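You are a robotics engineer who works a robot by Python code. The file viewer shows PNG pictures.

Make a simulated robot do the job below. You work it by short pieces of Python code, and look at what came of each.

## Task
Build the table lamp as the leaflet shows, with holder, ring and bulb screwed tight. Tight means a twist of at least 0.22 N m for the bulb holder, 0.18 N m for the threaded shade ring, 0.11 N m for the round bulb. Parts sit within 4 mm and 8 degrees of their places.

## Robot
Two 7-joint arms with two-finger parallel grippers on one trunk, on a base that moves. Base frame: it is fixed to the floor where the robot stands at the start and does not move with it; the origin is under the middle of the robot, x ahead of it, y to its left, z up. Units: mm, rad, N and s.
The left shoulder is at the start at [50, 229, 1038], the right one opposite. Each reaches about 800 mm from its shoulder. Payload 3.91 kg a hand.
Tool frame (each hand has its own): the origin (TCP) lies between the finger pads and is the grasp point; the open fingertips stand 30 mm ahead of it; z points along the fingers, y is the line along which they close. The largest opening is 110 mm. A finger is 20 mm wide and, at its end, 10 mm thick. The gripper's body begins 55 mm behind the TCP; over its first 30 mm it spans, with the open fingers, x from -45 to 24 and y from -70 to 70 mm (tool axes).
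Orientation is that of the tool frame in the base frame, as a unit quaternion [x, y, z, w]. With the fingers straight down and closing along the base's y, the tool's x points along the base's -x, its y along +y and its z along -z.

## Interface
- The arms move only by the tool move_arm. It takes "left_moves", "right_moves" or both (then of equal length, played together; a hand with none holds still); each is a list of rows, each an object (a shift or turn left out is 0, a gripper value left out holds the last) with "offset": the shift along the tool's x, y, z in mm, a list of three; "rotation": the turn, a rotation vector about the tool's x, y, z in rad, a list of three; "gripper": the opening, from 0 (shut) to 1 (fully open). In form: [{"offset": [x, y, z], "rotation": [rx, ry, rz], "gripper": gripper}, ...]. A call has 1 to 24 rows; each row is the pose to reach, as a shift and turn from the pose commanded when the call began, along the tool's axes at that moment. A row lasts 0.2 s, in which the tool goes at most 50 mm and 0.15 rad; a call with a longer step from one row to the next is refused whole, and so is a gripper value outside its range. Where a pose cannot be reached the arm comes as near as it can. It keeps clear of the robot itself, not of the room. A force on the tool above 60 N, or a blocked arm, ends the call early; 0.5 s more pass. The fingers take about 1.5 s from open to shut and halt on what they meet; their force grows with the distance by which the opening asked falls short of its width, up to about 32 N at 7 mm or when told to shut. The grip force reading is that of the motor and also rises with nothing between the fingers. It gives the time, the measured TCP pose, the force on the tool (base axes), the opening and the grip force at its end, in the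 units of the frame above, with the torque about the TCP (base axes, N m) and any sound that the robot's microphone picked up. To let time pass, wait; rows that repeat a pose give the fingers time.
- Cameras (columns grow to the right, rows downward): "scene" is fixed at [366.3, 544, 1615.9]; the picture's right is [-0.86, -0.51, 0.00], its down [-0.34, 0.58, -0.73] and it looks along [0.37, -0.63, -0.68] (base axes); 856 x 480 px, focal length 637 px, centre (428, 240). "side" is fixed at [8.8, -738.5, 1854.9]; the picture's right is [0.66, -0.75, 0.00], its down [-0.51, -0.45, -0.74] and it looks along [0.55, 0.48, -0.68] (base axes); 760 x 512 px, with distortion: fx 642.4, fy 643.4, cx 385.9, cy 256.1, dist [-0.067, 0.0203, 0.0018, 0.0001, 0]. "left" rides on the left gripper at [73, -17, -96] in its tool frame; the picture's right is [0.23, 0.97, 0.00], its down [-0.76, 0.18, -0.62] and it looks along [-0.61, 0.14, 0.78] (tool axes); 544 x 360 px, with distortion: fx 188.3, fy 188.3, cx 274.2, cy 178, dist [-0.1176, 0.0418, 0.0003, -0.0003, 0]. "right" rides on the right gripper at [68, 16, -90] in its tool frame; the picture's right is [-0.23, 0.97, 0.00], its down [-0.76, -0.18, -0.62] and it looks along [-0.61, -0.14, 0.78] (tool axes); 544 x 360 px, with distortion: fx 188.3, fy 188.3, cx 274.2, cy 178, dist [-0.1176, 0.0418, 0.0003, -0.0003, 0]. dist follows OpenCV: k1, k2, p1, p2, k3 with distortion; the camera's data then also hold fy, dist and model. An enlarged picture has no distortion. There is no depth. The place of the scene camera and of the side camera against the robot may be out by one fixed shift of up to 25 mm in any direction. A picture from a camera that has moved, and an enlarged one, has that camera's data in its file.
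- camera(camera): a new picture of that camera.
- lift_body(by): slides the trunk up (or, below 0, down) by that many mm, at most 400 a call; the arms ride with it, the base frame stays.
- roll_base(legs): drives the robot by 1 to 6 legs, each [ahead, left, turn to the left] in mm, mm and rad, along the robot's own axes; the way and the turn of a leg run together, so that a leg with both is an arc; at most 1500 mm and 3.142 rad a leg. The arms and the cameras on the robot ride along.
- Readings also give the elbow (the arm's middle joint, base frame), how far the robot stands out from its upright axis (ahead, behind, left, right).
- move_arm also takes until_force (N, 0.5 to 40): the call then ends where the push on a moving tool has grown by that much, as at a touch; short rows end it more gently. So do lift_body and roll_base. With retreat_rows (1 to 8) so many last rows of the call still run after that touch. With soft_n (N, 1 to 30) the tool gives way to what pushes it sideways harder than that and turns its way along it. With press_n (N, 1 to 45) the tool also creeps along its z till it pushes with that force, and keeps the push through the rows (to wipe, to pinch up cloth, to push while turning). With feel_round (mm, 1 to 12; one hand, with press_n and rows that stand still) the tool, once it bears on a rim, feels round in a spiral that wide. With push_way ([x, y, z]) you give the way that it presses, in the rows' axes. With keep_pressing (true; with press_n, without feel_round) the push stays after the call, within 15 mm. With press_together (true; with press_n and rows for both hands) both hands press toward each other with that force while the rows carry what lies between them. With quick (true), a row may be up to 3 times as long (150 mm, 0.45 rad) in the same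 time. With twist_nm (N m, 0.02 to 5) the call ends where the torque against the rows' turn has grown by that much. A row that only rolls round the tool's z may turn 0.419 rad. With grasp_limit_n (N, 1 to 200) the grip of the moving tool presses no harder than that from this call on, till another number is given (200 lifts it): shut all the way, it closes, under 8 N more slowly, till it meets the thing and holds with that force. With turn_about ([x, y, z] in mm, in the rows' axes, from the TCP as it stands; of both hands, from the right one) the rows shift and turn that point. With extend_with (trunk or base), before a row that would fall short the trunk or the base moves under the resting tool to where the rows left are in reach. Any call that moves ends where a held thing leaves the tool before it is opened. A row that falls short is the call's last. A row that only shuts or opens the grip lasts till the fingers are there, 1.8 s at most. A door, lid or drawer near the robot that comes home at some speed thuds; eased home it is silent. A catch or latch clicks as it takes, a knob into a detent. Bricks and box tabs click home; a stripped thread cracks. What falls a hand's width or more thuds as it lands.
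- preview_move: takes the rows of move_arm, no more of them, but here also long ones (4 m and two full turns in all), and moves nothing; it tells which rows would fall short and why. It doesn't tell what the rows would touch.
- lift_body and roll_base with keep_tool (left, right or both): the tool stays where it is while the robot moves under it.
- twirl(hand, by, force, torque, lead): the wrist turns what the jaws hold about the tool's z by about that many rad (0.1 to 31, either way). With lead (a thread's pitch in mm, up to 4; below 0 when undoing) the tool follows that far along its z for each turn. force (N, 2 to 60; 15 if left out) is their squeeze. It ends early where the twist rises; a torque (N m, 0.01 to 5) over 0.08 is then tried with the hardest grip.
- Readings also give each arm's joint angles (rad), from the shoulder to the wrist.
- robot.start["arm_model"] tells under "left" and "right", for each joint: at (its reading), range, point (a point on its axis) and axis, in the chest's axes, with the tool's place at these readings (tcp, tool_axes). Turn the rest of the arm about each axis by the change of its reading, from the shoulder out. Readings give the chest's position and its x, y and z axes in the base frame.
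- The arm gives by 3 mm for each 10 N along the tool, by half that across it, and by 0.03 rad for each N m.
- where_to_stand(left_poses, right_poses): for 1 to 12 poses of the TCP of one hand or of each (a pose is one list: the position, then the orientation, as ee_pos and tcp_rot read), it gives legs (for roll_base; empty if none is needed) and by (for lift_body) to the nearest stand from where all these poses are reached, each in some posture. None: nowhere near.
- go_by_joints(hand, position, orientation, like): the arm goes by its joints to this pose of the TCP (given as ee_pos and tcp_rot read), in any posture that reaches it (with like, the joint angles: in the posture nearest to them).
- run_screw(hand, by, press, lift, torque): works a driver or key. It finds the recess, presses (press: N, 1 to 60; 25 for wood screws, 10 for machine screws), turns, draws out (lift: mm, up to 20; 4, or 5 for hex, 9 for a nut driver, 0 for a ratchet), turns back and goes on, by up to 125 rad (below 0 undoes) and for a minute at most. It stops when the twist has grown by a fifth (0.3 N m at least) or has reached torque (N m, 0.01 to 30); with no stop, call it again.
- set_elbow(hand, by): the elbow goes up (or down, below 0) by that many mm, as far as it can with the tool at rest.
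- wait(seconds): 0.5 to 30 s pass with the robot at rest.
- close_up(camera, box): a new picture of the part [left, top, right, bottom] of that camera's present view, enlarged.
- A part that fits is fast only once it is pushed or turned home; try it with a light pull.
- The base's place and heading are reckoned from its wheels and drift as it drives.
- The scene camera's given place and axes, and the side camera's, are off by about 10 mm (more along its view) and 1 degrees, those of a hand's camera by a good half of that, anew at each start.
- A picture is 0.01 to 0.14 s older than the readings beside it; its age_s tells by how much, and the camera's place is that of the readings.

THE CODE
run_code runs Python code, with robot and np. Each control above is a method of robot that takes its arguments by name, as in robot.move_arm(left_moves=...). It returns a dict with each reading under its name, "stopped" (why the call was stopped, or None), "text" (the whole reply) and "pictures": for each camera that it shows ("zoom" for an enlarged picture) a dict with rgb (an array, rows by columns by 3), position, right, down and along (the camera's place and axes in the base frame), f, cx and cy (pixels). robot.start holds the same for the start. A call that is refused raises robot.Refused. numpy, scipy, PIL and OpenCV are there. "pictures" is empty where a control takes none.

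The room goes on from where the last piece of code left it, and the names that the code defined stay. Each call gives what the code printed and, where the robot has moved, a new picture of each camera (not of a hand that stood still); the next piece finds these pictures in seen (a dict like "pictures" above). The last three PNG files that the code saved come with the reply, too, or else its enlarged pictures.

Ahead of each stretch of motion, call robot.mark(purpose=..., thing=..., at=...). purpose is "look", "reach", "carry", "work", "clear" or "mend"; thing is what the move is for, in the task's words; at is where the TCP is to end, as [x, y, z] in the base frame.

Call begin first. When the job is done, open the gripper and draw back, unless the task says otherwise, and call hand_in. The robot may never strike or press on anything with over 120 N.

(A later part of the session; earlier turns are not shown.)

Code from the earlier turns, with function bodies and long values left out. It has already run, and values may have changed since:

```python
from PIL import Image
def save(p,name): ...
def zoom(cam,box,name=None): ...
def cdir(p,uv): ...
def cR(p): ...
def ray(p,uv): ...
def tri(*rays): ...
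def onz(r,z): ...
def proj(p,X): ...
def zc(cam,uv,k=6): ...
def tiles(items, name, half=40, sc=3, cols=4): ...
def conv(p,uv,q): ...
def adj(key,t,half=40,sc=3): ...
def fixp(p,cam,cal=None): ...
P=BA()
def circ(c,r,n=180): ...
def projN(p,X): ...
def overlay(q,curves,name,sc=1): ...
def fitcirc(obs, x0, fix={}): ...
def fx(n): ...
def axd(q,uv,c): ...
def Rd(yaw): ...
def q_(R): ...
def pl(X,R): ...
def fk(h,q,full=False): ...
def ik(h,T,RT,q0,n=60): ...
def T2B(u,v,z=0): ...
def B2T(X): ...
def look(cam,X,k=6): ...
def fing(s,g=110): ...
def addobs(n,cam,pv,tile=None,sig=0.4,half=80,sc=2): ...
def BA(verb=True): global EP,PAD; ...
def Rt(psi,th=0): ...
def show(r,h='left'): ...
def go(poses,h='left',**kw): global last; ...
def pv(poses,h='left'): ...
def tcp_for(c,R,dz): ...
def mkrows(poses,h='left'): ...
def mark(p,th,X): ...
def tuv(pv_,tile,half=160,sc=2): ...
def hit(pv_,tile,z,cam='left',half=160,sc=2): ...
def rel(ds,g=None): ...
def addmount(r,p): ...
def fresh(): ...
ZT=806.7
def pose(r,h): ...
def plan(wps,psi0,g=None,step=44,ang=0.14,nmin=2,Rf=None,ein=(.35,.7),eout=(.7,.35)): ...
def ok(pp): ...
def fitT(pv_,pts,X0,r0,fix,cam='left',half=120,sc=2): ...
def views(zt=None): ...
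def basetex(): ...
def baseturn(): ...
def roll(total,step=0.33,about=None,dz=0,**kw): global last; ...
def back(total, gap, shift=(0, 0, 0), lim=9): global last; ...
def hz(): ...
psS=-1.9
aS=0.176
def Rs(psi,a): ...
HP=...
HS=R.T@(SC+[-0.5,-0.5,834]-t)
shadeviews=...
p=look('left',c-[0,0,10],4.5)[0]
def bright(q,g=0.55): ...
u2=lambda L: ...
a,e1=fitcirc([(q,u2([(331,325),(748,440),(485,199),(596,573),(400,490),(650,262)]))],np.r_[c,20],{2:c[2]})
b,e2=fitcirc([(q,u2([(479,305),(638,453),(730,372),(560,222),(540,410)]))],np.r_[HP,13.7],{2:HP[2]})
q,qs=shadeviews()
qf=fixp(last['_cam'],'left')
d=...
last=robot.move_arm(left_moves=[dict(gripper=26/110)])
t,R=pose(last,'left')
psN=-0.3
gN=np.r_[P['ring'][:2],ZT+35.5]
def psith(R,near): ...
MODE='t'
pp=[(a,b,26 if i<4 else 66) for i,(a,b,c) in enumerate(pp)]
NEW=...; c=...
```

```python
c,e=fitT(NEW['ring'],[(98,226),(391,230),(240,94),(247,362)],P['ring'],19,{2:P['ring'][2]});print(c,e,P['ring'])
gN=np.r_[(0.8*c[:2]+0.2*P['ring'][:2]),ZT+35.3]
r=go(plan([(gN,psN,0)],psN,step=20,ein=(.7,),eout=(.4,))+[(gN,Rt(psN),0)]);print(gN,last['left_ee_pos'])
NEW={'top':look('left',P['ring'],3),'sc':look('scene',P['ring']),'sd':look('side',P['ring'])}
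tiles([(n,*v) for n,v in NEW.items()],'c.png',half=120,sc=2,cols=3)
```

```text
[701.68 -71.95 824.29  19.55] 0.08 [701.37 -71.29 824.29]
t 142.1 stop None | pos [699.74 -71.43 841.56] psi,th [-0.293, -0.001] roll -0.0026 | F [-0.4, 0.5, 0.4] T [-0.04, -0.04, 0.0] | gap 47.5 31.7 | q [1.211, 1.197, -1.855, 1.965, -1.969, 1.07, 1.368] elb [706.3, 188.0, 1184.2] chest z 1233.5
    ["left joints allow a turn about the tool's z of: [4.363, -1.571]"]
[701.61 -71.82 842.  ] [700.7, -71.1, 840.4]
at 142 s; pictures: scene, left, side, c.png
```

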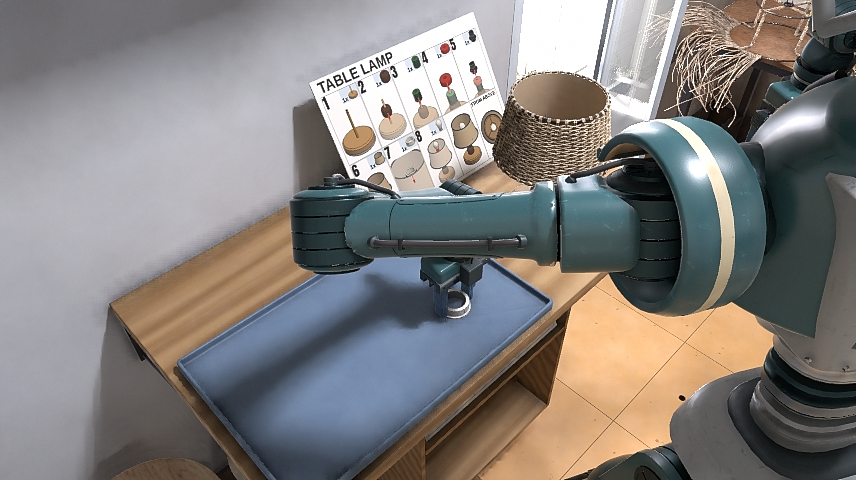

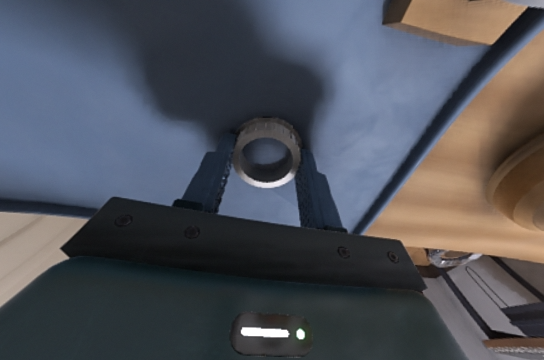

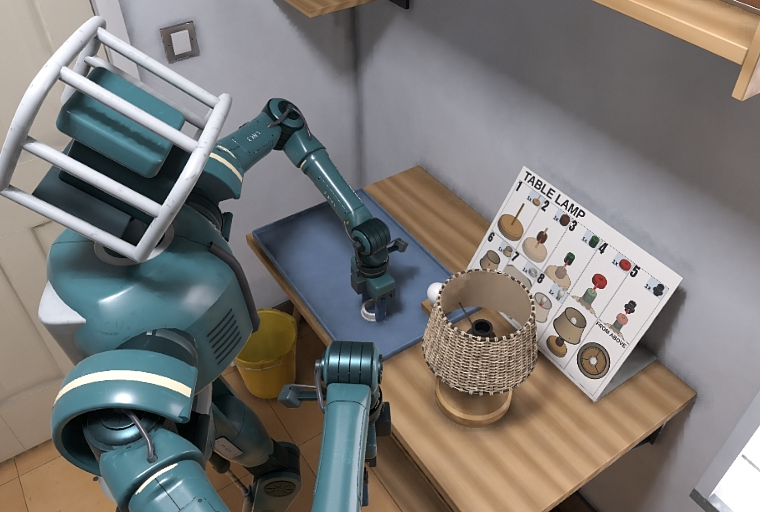

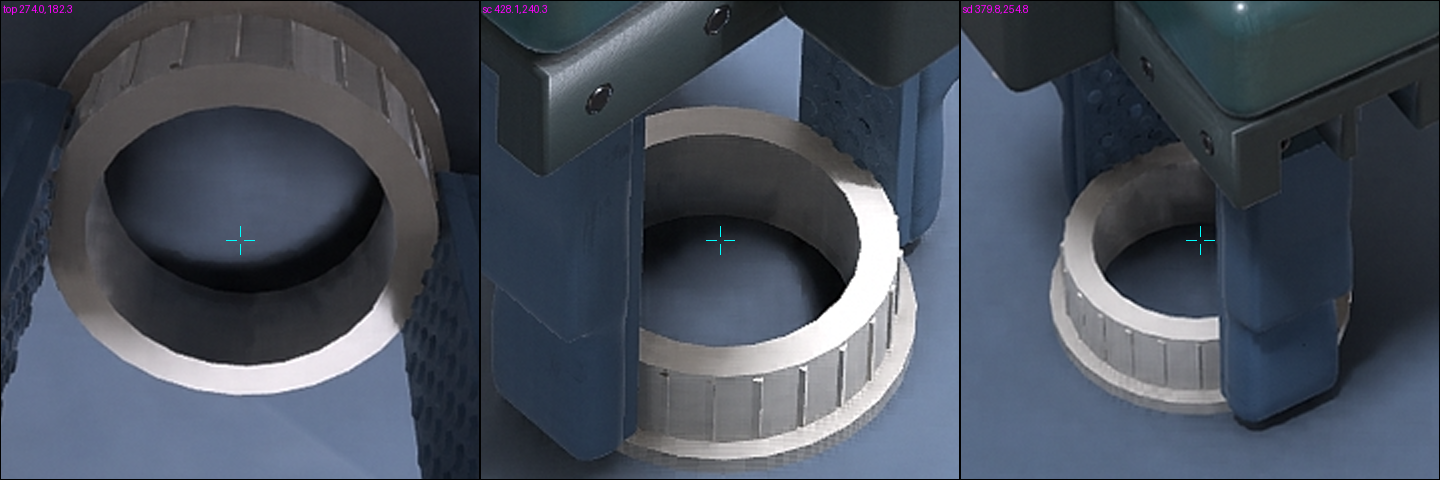

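```python
t,R=pose(last,'left')
c,e=fitT(NEW['top'],[(86,234),(398,236),(240,106),(244,366)],P['ring'],19,{2:P['ring'][2]});print(c,e)
top=c[:3];HT=R.T@(top-t);HB=R.T@(np.r_[top[:2],ZT]-t);print(HT,HB)
psE=0.95
tg=HP+[-0.3,0.5,12]-Rt(psE)@HB
pp=plan([(t+[0,0,110],psN+.15,0),(np.r_[t[0]-5,t[1]-70,1085],psN+.55,0),(np.r_[tg[0]+10,tg[1]+110,1130],psN+.9,0),(np.r_[tg[0]+1,tg[1]+14,1116],psE-.1,0),(tg+[0,0,25],psE,0),(tg,psE,0)],psN,step=37,ein=(.2,.45,.75))
for X,Q,g in pp: print(X,round(np.linalg.norm((X-HP)[:2])))
if ok(pp):
    mark('carry','shade ring',tg-[0,0,30]);r=go(pp);print(tg,last['left_ee_pos'])
    def ringview():
        t,R=pose(last,'left');top=t+R@HT;bot=t+R@HB;print('ring top',top,'bottom',bot)
        q=fixp(look('left',bot,3.5)[0],'left');overlay(bright(q),[circ(top,19.55,90),circ(bot,19.55,60),circ(HP,18.8,60),circ(HP,13.7,60),circ(HP-[0,0,31.2],28.5,90)],'a.png',2)
        qs=fixp(look('side',bot,7)[0],'side');overlay(bright(qs,.75),[circ(top,19.55,90),circ(bot,27.7,90),circ(HP,18.8,60)],'b.png');return q,qs
    q,qs=ringview()
```

```text
[700.23 -71.48 824.29  19.55] 0.08
[ 0.5  -0.04 17.27] [ 0.52  0.   34.86]
[699.74 -71.43 848.73] 295
[699.74 -71.43 864.87] 295
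[699.74 -71.43 891.76] 295
[699.74 -71.43 927.62] 295
[699.69 -72.18 963.44] 294
[699.09 -81.22 998.05] 285
[ 698.02  -96.84 1030.26] 270
[ 696.58 -117.07 1059.79] 249
[ 694.69 -141.97 1085.44] 224
[ 691.88 -171.83 1104.99] 194
[ 688.5  -204.33 1119.68] 162
[ 684.91 -238.78 1128.71] 127
[ 681.4  -274.39 1129.48] 91
[ 677.98 -309.94 1126.27] 56
[ 674.78 -344.82 1118.9 ] 21
[ 673.37 -363.69 1091.61] 2
[ 673.25 -365.4  1066.66] 1
[ 673.25 -365.4  1054.11] 1
18 every row is in reach
t 146.1 stop None | pos [ 674.5  -365.06 1054.72] psi,th [0.948, 0.004] roll 0.004 | F [0.2, -1.1, -0.4] T [-0.01, 0.05, 0.03] | gap 47.5 32.4 | q [1.616, 0.38, -1.613, 1.349, -1.531, 1.559, 2.684] elb [701.5, -66.7, 1246.6] chest z 1234.6
    ["left joints allow a turn about the tool's z of: [5.585, -0.349]"]
[ 673.25 -365.4  1054.11] [673.7, -365.1, 1054.7]
ring top [ 674.86 -364.61 1037.45] bottom [ 675.01 -364.61 1019.86]
at 146 s; pictures: scene, left, side, a.png, b.png
```

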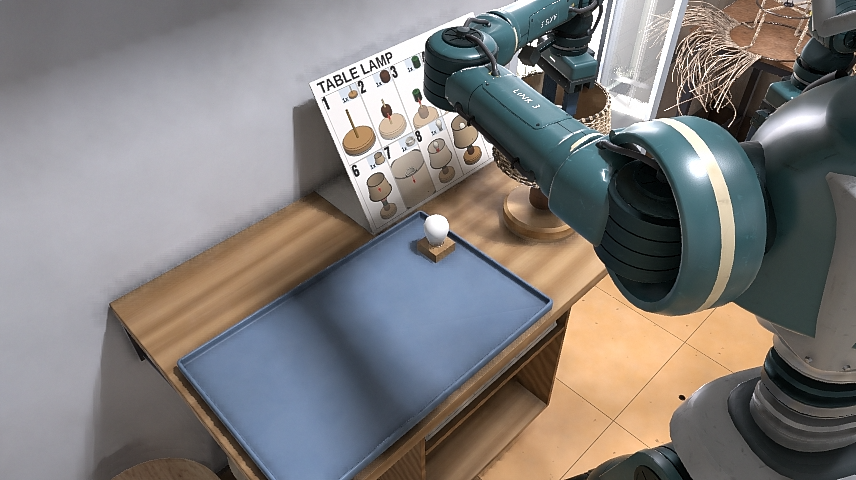

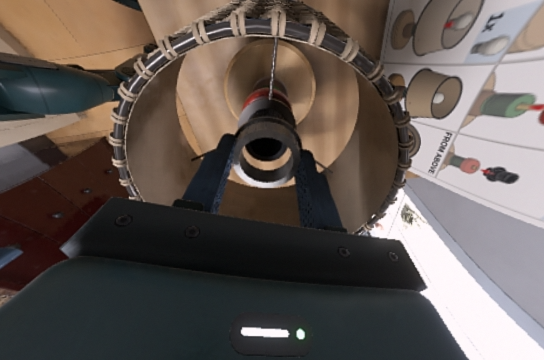

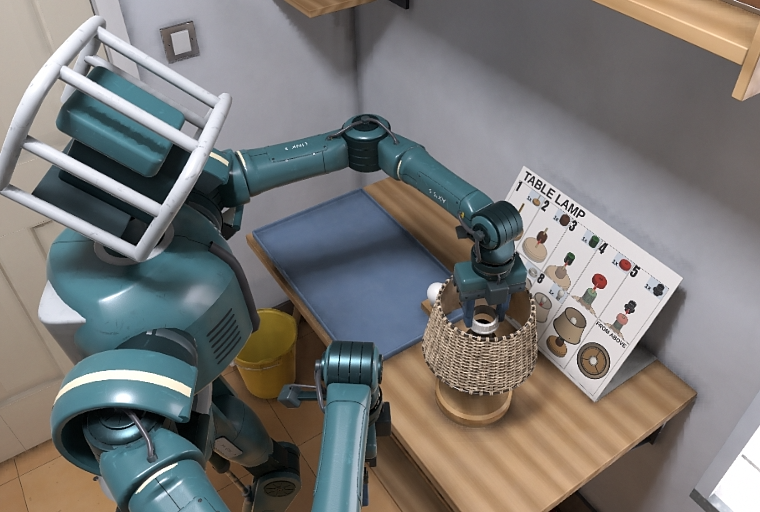

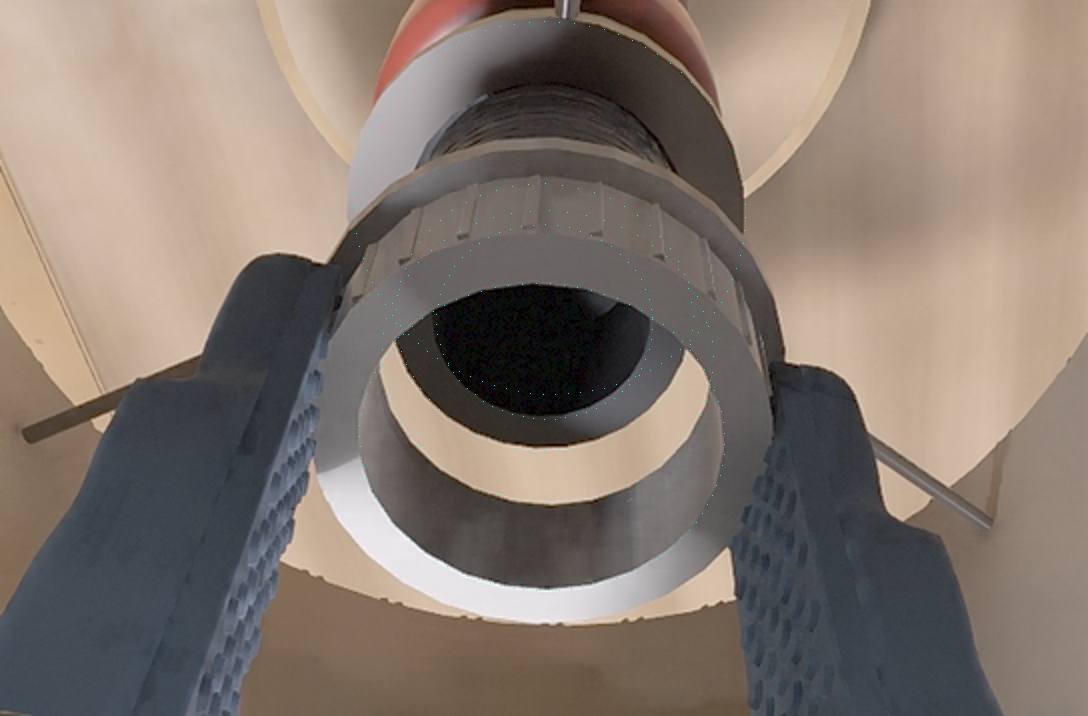

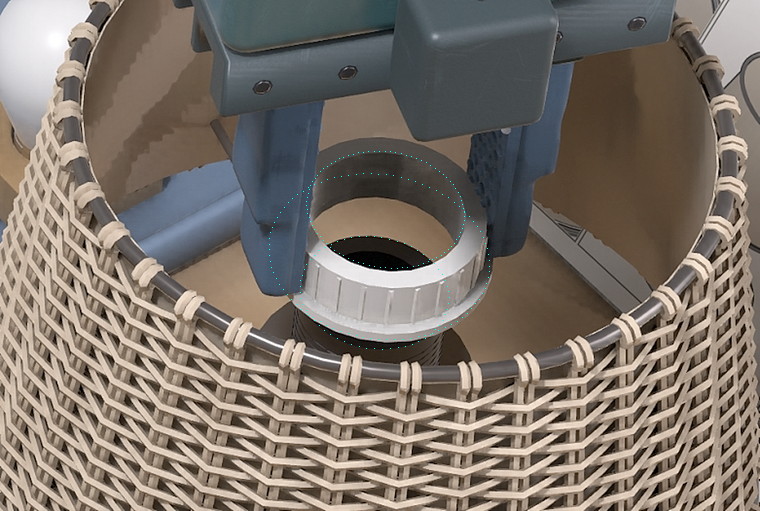

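```python
d=np.array([-1.15,-0.7,0])
r=go(rel([d+[0,0,-z] for z in (4,10,13,16,20,24,28,32,36,40,44)]),until_force=3)
print(last['left_ee_pos']);q,qs=ringview()
```

```text
t 148.8 stop stopped in row 11 (left hand): the force on the tool changed by as much as was asked; the commanded pose now lies on the row's line, as far along as the tool got | pos [ 671.64 -365.29 1018.31] psi,th [0.945, 0.004] roll -0.0007 | F [1.8, 0.5, 0.3] T [0.0, 0.11, -0.01] | gap 47.5 31.9 | q [1.557, 0.377, -1.637, 1.344, -1.569, 1.501, 2.683] elb [701.1, -65.2, 1229.8] chest z 1234.5
    ["left joints allow a turn about the tool's z of: [5.585, -0.349]", "stopped in row 11 (left hand): the force on the tool changed by as much as was asked; the commanded pose now lies on the row's line, as far along as the tool got"]
[673.7, -364.6, 1018.2]
ring top [ 671.94 -364.79 1001.04] bottom [ 672.02 -364.73  983.45]
at 149 s; pictures: scene, left, side, a.png, b.png
```

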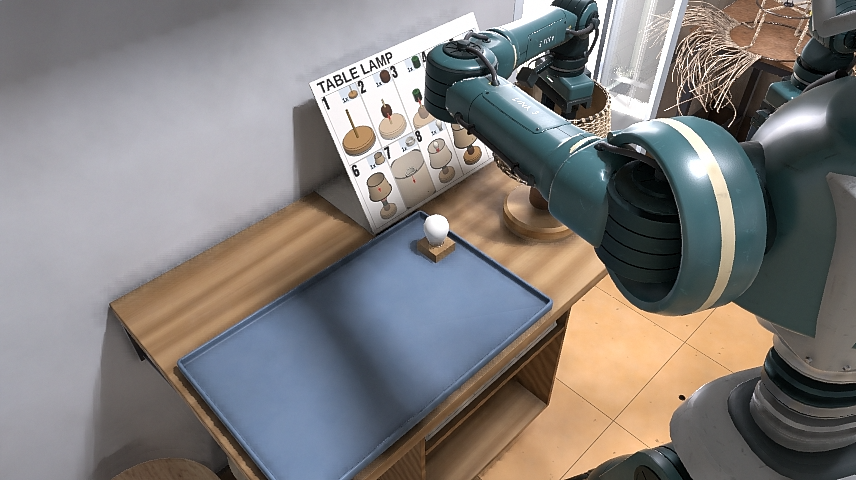

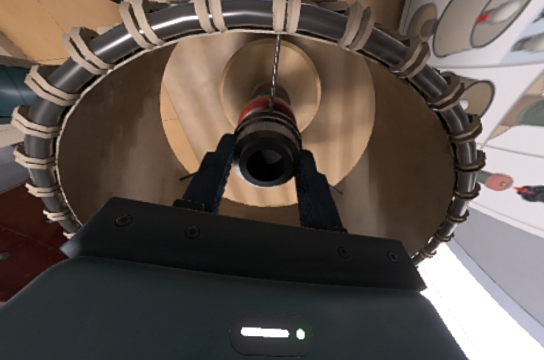

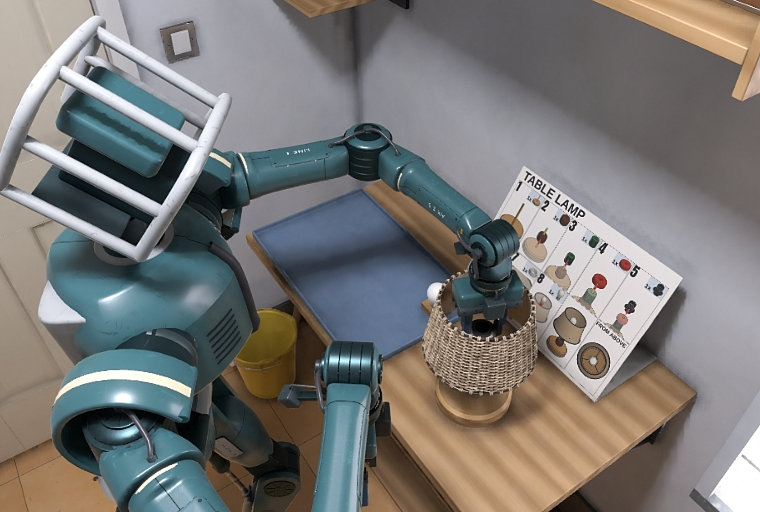

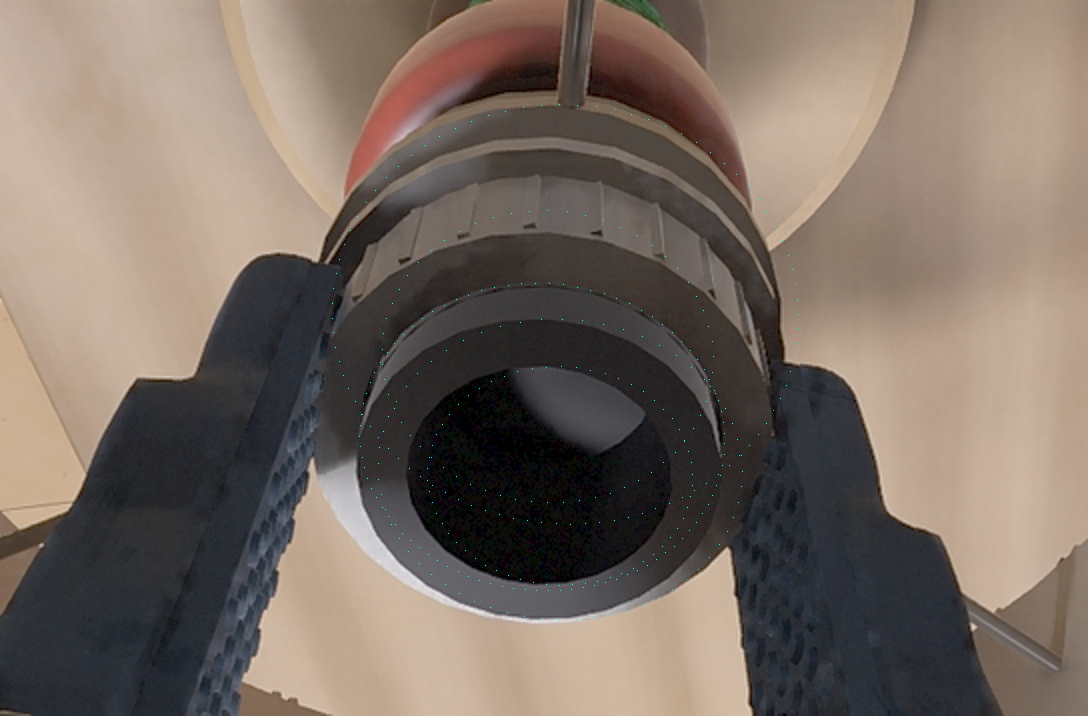

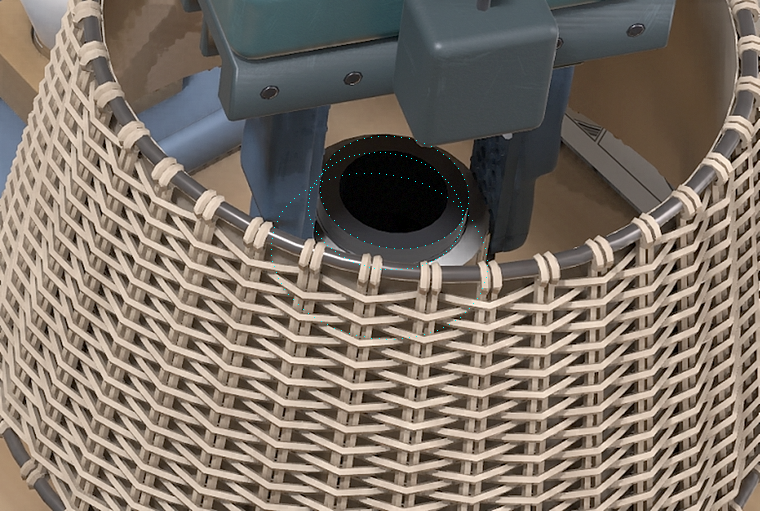

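```python
t,R=pose(last,'left');mark('work','shade ring',t-[0,0,7])
r=roll(5.35,about=[0.4,-0.1,0],press_n=4,twist_nm=0.15)
q,qs=ringview()
```

```text
t 152.7 stop None | pos [ 673.56 -365.03 1016.7 ] psi,th [1.875, 0.0] roll 0.0003 | F [-0.2, -0.5, 3.4] T [0.04, 0.03, 0.05] | gap 47.5 31.9 | q [1.538, 0.377, -1.614, 1.342, -1.588, 1.51, -2.674] elb [700.0, -67.0, 1222.2] chest z 1234.6
    ["left joints allow a turn about the tool's z of: [0.349, -5.585]"]
[673.1, -365.4, 1014.4]
ring top [ 673.37 -364.55  999.43] bottom [ 673.41 -364.51  981.84]
at 153 s; pictures: scene, left, side, a.png, b.png
```

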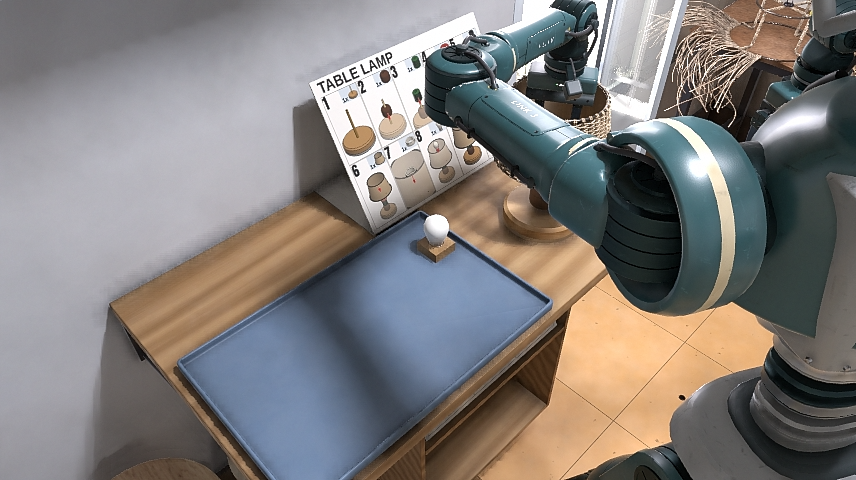

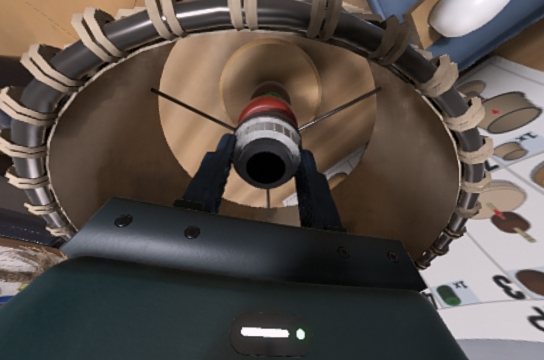

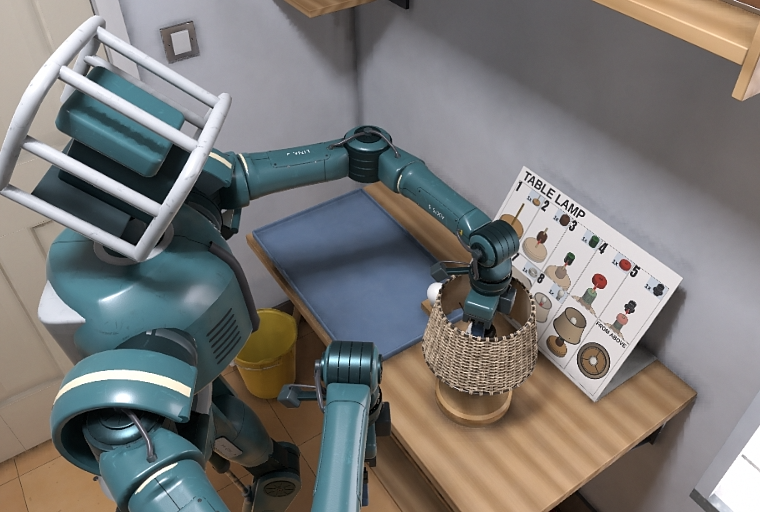

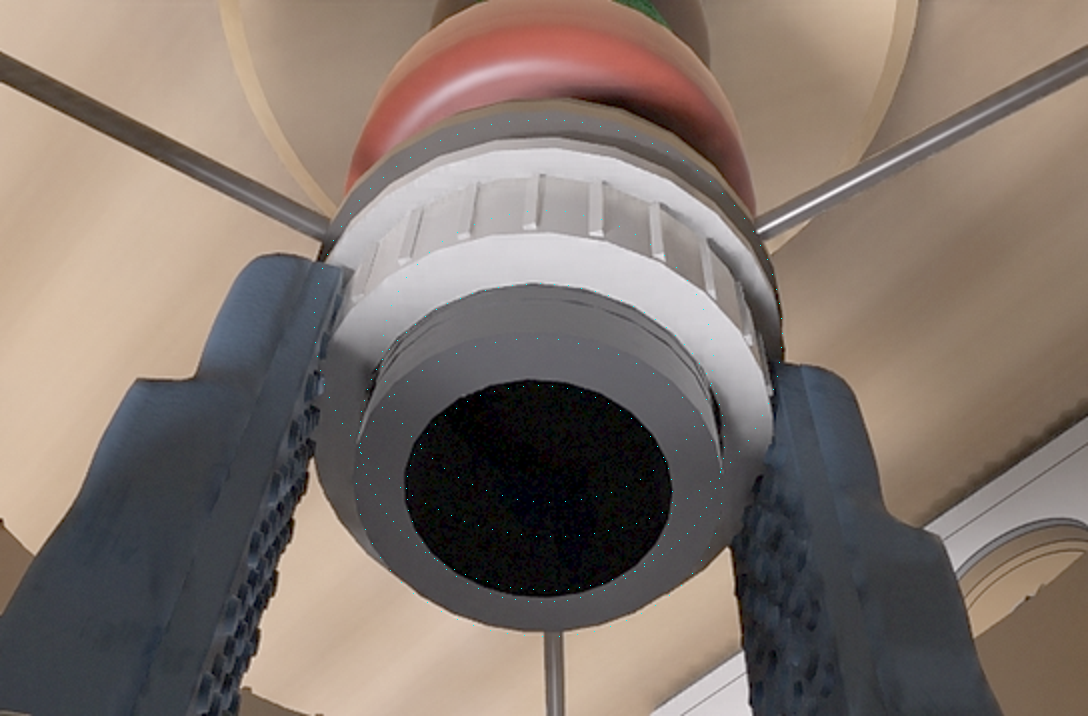

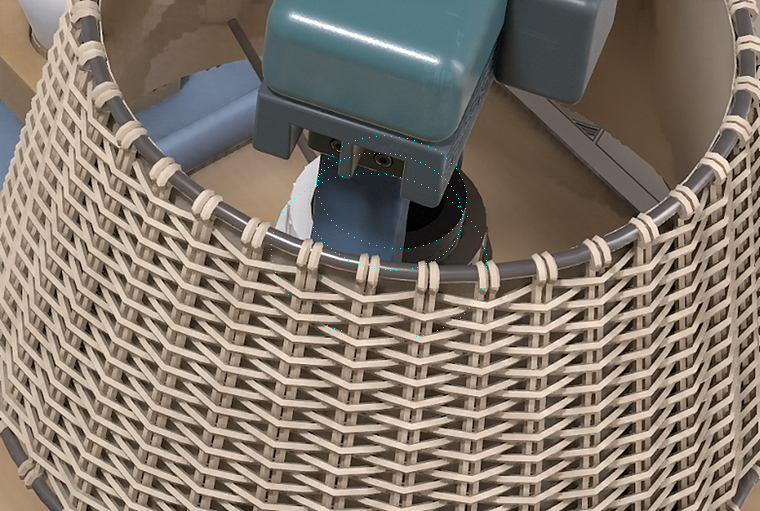

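```python
back(5.4,60,(-0.15,0.3,0.9),lim=200)
r=roll(5.4,dz=2.58,twist_nm=0.14)
q,qs=ringview()
```

```text
t 157.5 stop None | pos [ 672.25 -365.67 1016.43] psi,th [1.004, -0.001] roll 0.0011 | F [-0.3, -0.9, -0.6] T [-0.01, -0.02, 0.09] | gap 53.1 31.5 | q [1.508, 0.379, -1.564, 1.344, -1.625, 1.541, 2.738] elb [701.6, -65.8, 1214.1] chest z 1233.3
    ["left joints allow a turn about the tool's z of: [5.585, -0.175]"]
t 161.3 stop None | pos [ 672.77 -364.65 1014.75] psi,th [1.882, -0.002] roll 0.0046 | F [1.7, 5.4, 2.5] T [-0.05, 0.01, 0.05] | gap 47.6 31.2 | q [1.525, 0.377, -1.606, 1.347, -1.606, 1.513, -2.663] elb [700.1, -68.4, 1221.6] chest z 1237.0
    ["left joints allow a turn about the tool's z of: [0.349, -5.585]"]
[672.8, -364.8, 1013.3]
ring top [ 672.66 -364.18  997.48] bottom [ 672.79 -364.16  979.89]
at 161 s; pictures: scene, side, a.png, b.png
```

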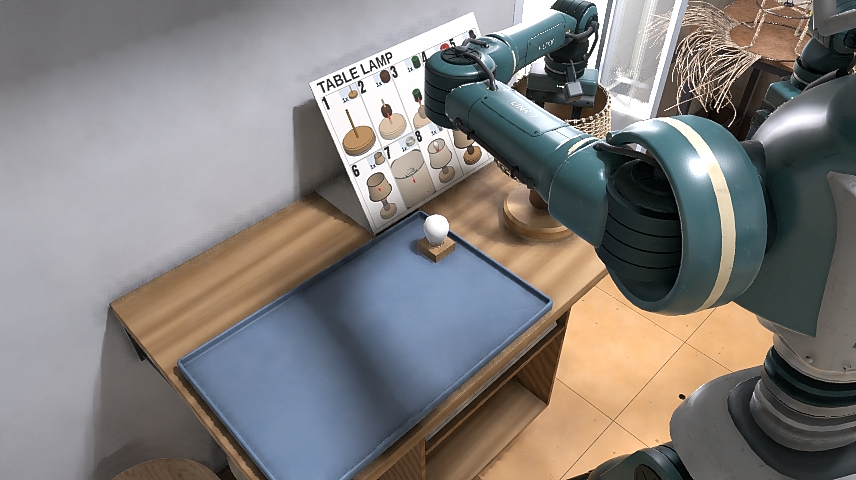

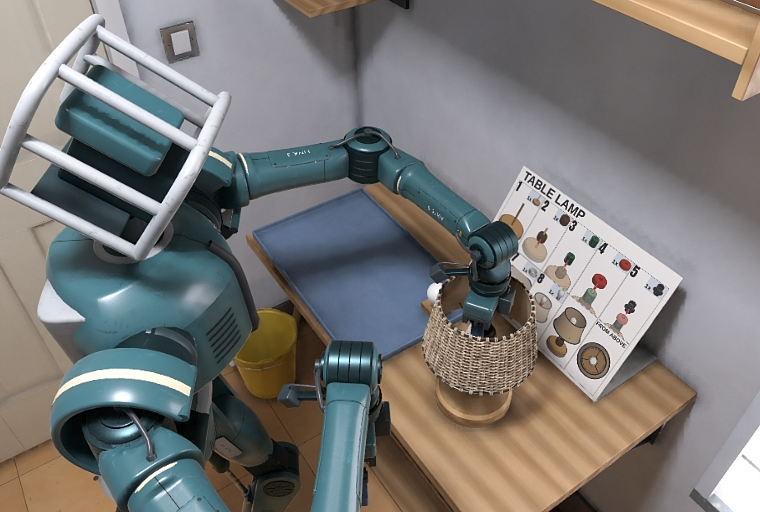

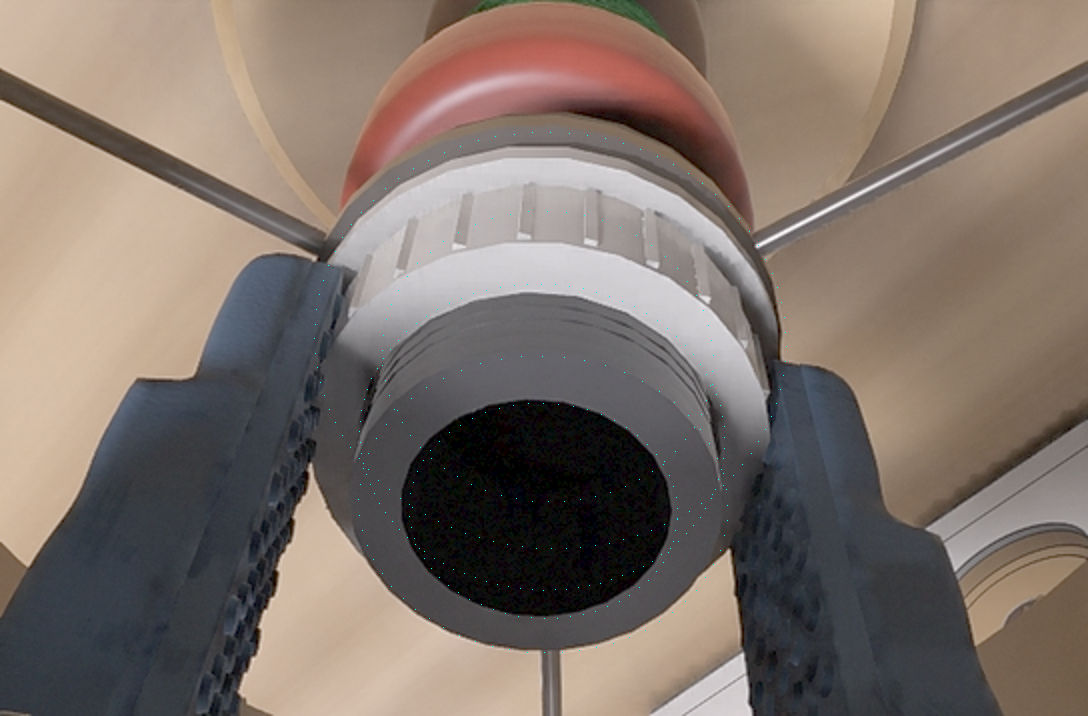

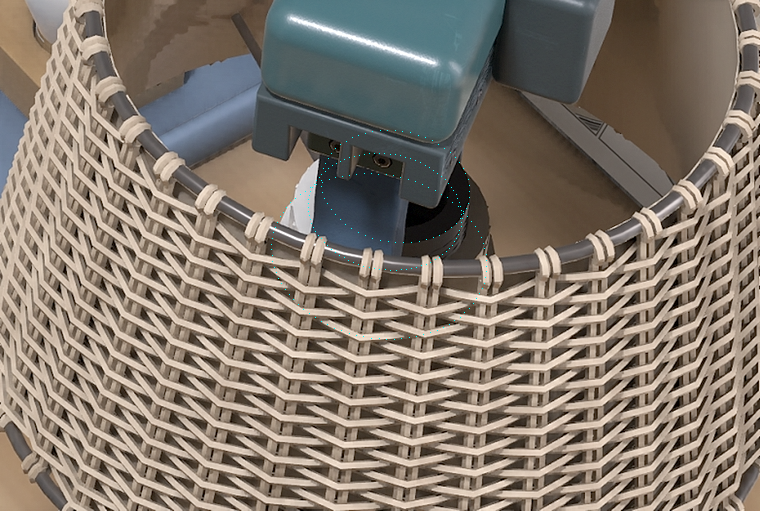

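```python
def rolls(steps,lead,about=None,**kw):
    global last
    rows=[dict(rotation=[0,0,float(a)],offset=[0,0,float(lead*a/2/np.pi)]) for a in np.cumsum(steps)]
    if about is not None: kw['turn_about']=[float(v) for v in about]
    last=robot.move_arm(left_moves=rows,**kw);show(last);print(last['left_ee_pos']);return last
back(5.4,60,(0.4,0.4,1.2),lim=8)
q,qs=ringview();Image.open('a.png').save('c.png')
r=rolls([.3]+[.38]*7+[.15]*16,3.0,twist_nm=0.13)
q,qs=ringview()
```

```text
t 166.7 stop None | pos [ 673.88 -365.63 1014.84] psi,th [1.002, -0.001] roll 0.0008 | F [1.3, -0.3, 0.1] T [-0.05, -0.02, -0.01] | gap 48.9 6.2 | q [1.461, 0.379, -1.504, 1.346, -1.677, 1.571, 2.733] elb [702.3, -63.9, 1207.2] chest z 1235.9
    ["left joints allow a turn about the tool's z of: [5.585, -0.175]"]
ring top [ 674.11 -365.21  997.57] bottom [ 674.16 -365.25  979.98]
t 171.9 stop None | pos [ 673.75 -366.35 1011.77] psi,th [1.92, -0.003] roll 0.0008 | F [-0.2, -0.8, -0.6] T [0.07, -0.08, 0.04] | gap 48.9 5.9 | q [1.506, 0.38, -1.587, 1.347, -1.623, 1.518, -2.627] elb [701.1, -64.6, 1219.4] chest z 1235.9
    ["left joints allow a turn about the tool's z of: [0.349, -5.585]"]
[672.1, -365.2, 1011.2]
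ring top [ 673.57 -365.93  994.5 ] bottom [ 673.64 -365.94  976.9 ]
at 172 s; pictures: scene, side, c.png, a.png, b.png
```

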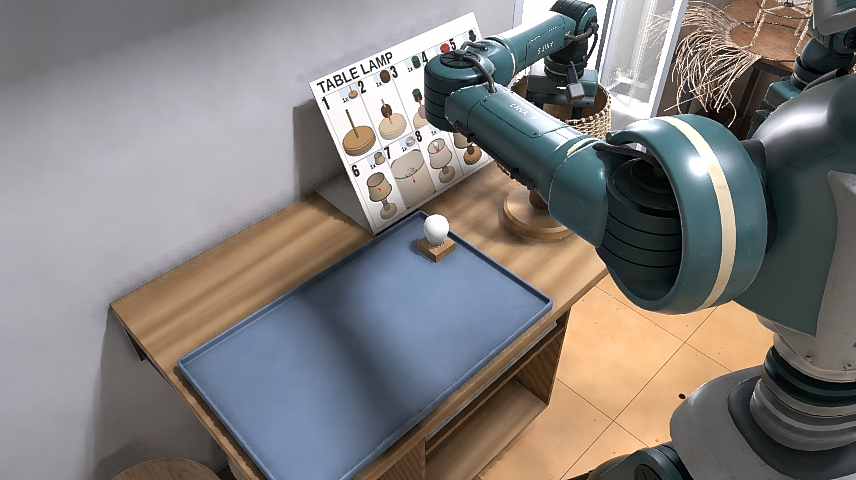

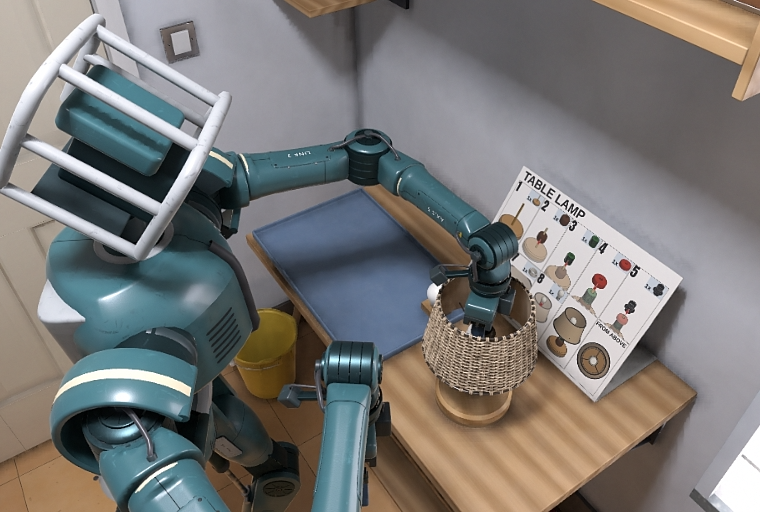

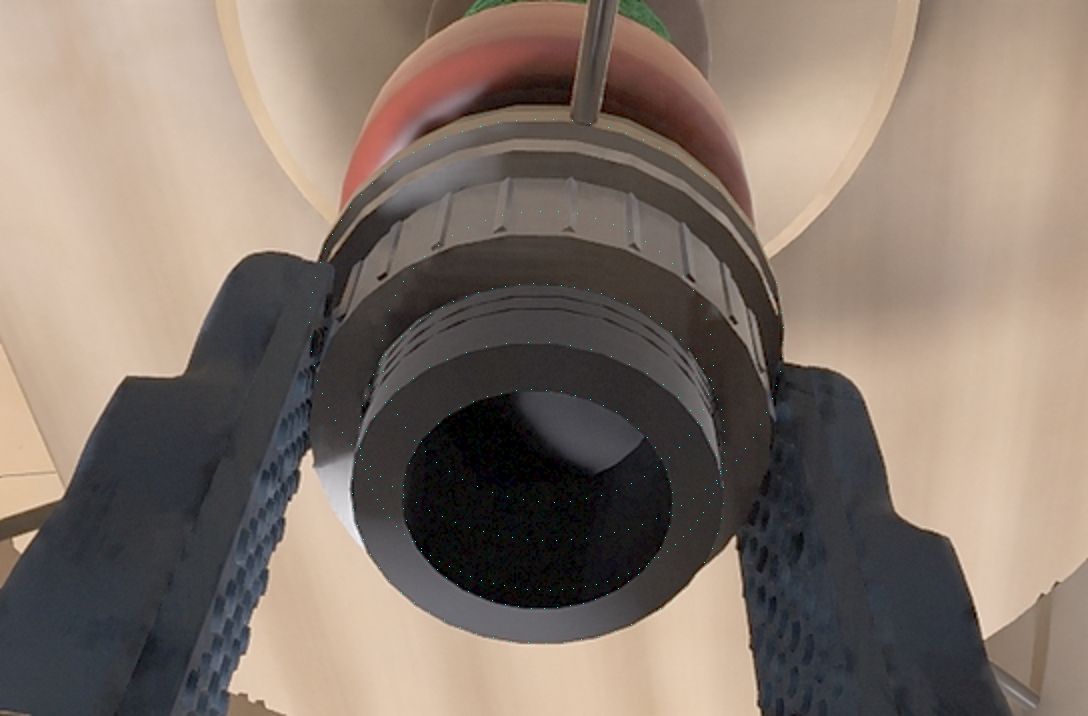

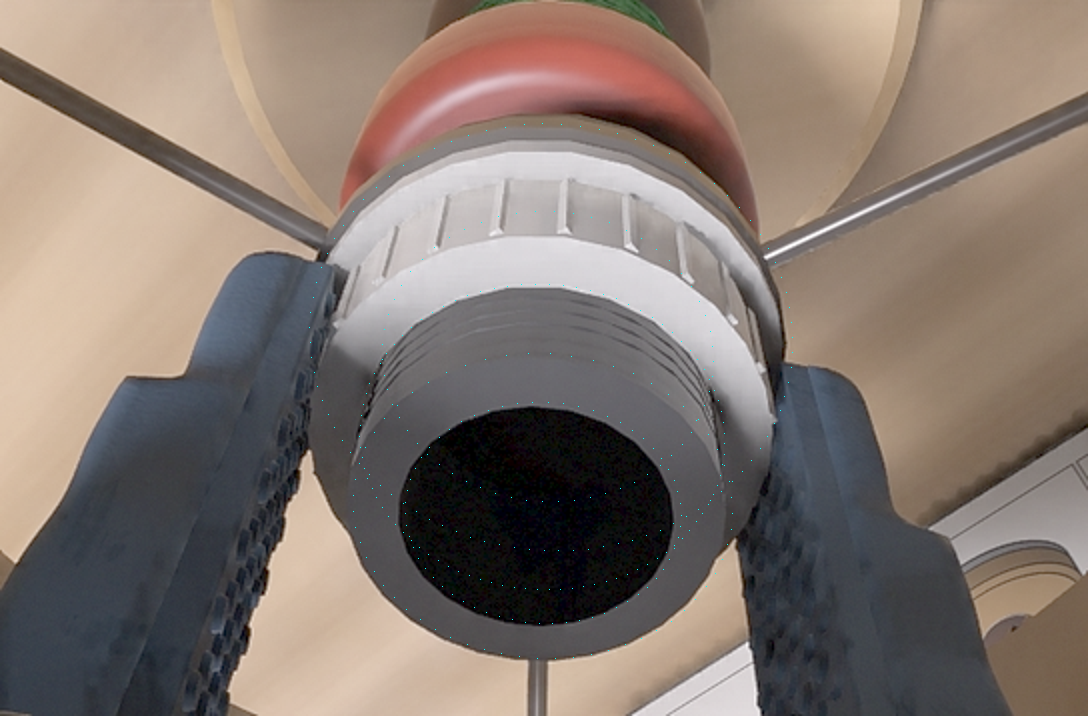

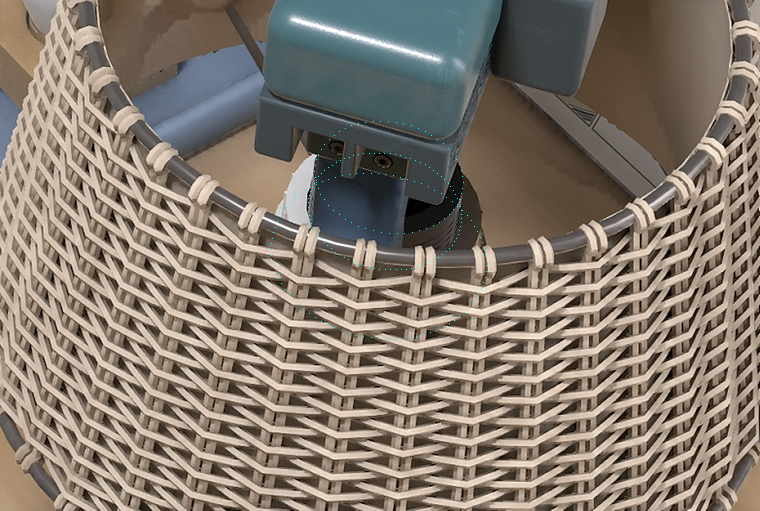

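```python
back(5.2,60,(0,0,0.2),lim=9)
r=rolls([.15]*24,2.6,twist_nm=0.14)
q,qs=ringview()
```

```text
t 176.6 stop None | pos [ 673.41 -365.75 1011.21] psi,th [0.837, -0.002] roll 0.0022 | F [0.0, -0.2, -0.6] T [0.01, 0.02, 0.0] | gap 49.0 8.8 | q [1.457, 0.38, -1.513, 1.346, -1.677, 1.559, 2.567] elb [704.2, -66.1, 1206.5] chest z 1238.1
    ["left joints allow a turn about the tool's z of: [5.585, -0.349]"]
t 181.5 stop stopped in row 23 (left hand): the torque grew by the amount asked; the commanded pose is now the measured one | pos [ 673.32 -363.45 1010.74] psi,th [-2.296, -0.001] roll -0.0026 | F [-0.2, 0.0, -0.8] T [0.08, -0.02, -0.08] | gap 48.2 6.2 | q [1.489, 0.38, -1.569, 1.346, -1.642, 1.524, -0.564] elb [701.0, -65.5, 1214.3] chest z 1238.0
    ["left joints allow a turn about the tool's z of: [2.443, -3.491]", 'stopped in row 23 (left hand): the torque grew by the amount asked; the commanded pose is now the measured one']
[672.7, -363.7, 1010.3]
ring top [ 673.06 -363.88  993.47] bottom [ 673.05 -363.88  975.88]
at 182 s; pictures: scene, left, side, a.png, b.png
```

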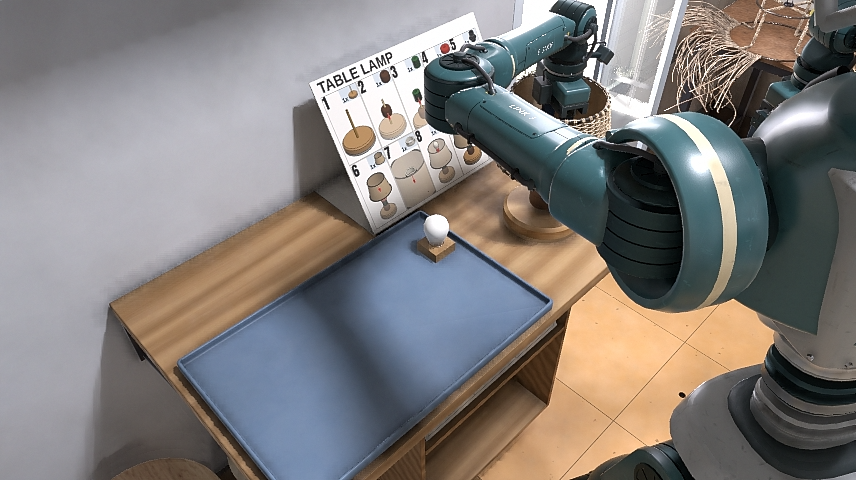

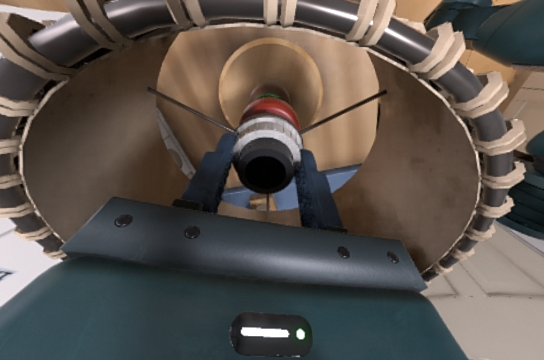

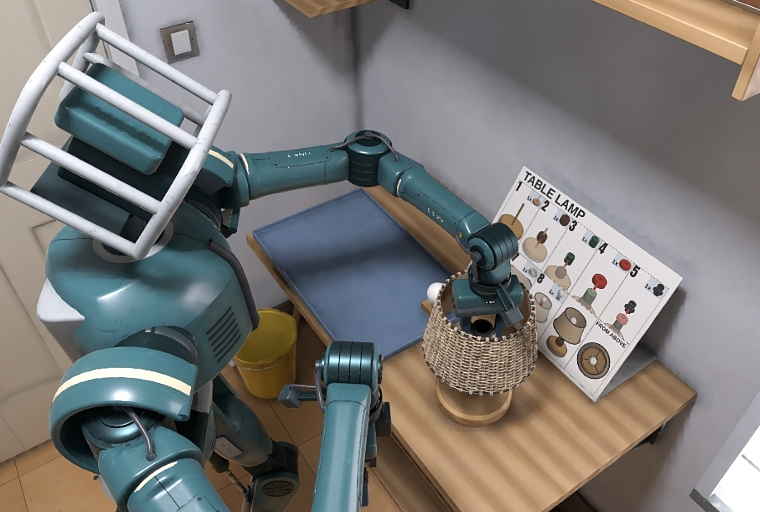

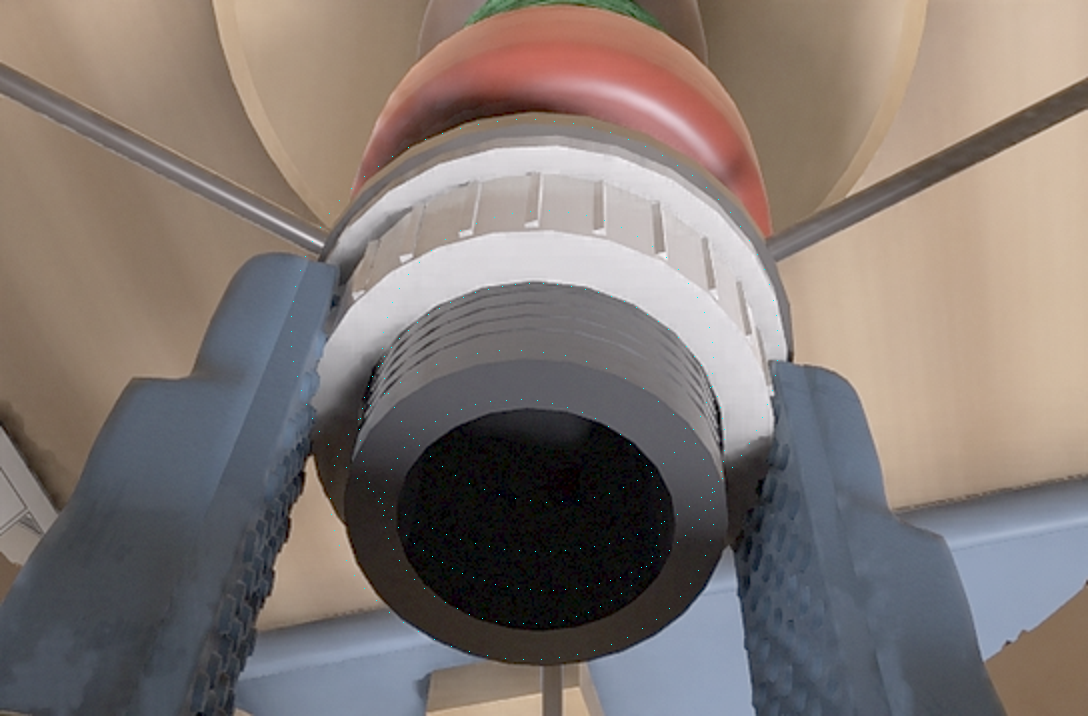

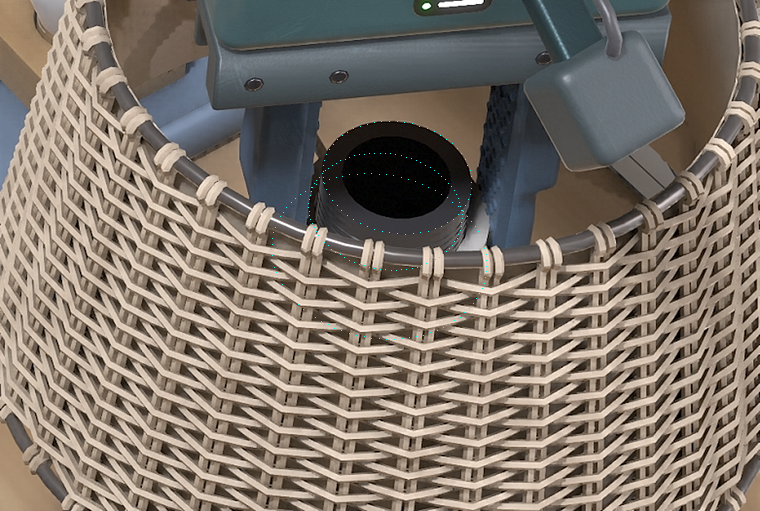

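```python
last=robot.move_arm(left_moves=[dict(gripper=0.,rotation=[0,0,0.008]),dict(rotation=[0,0,0.016]),dict(rotation=[0,0,0.024])],grasp_limit_n=200);show(last)
T=last['left_wrist_torque'][2]
if T<0.3:
    r=rolls([.02]*24,1.0,twist_nm=float(max(0.06,0.33-T)))
q,qs=ringview()
```

```text
t 182.3 stop None | pos [ 674.07 -364.13 1010.09] psi,th [-2.306, -0.001] roll -0.0023 | F [1.0, 1.5, -0.2] T [-0.07, 0.27, 0.3] | gap 47.4 30.7 | q [1.487, 0.38, -1.569, 1.344, -1.642, 1.524, -0.572] elb [701.0, -65.5, 1214.3] chest z 1238.1
    ["left joints allow a turn about the tool's z of: [2.269, -3.491]"]
ring top [ 673.8  -364.55  992.82] bottom [ 673.8  -364.54  975.23]
at 182 s; pictures: scene, side, a.png, b.png
```

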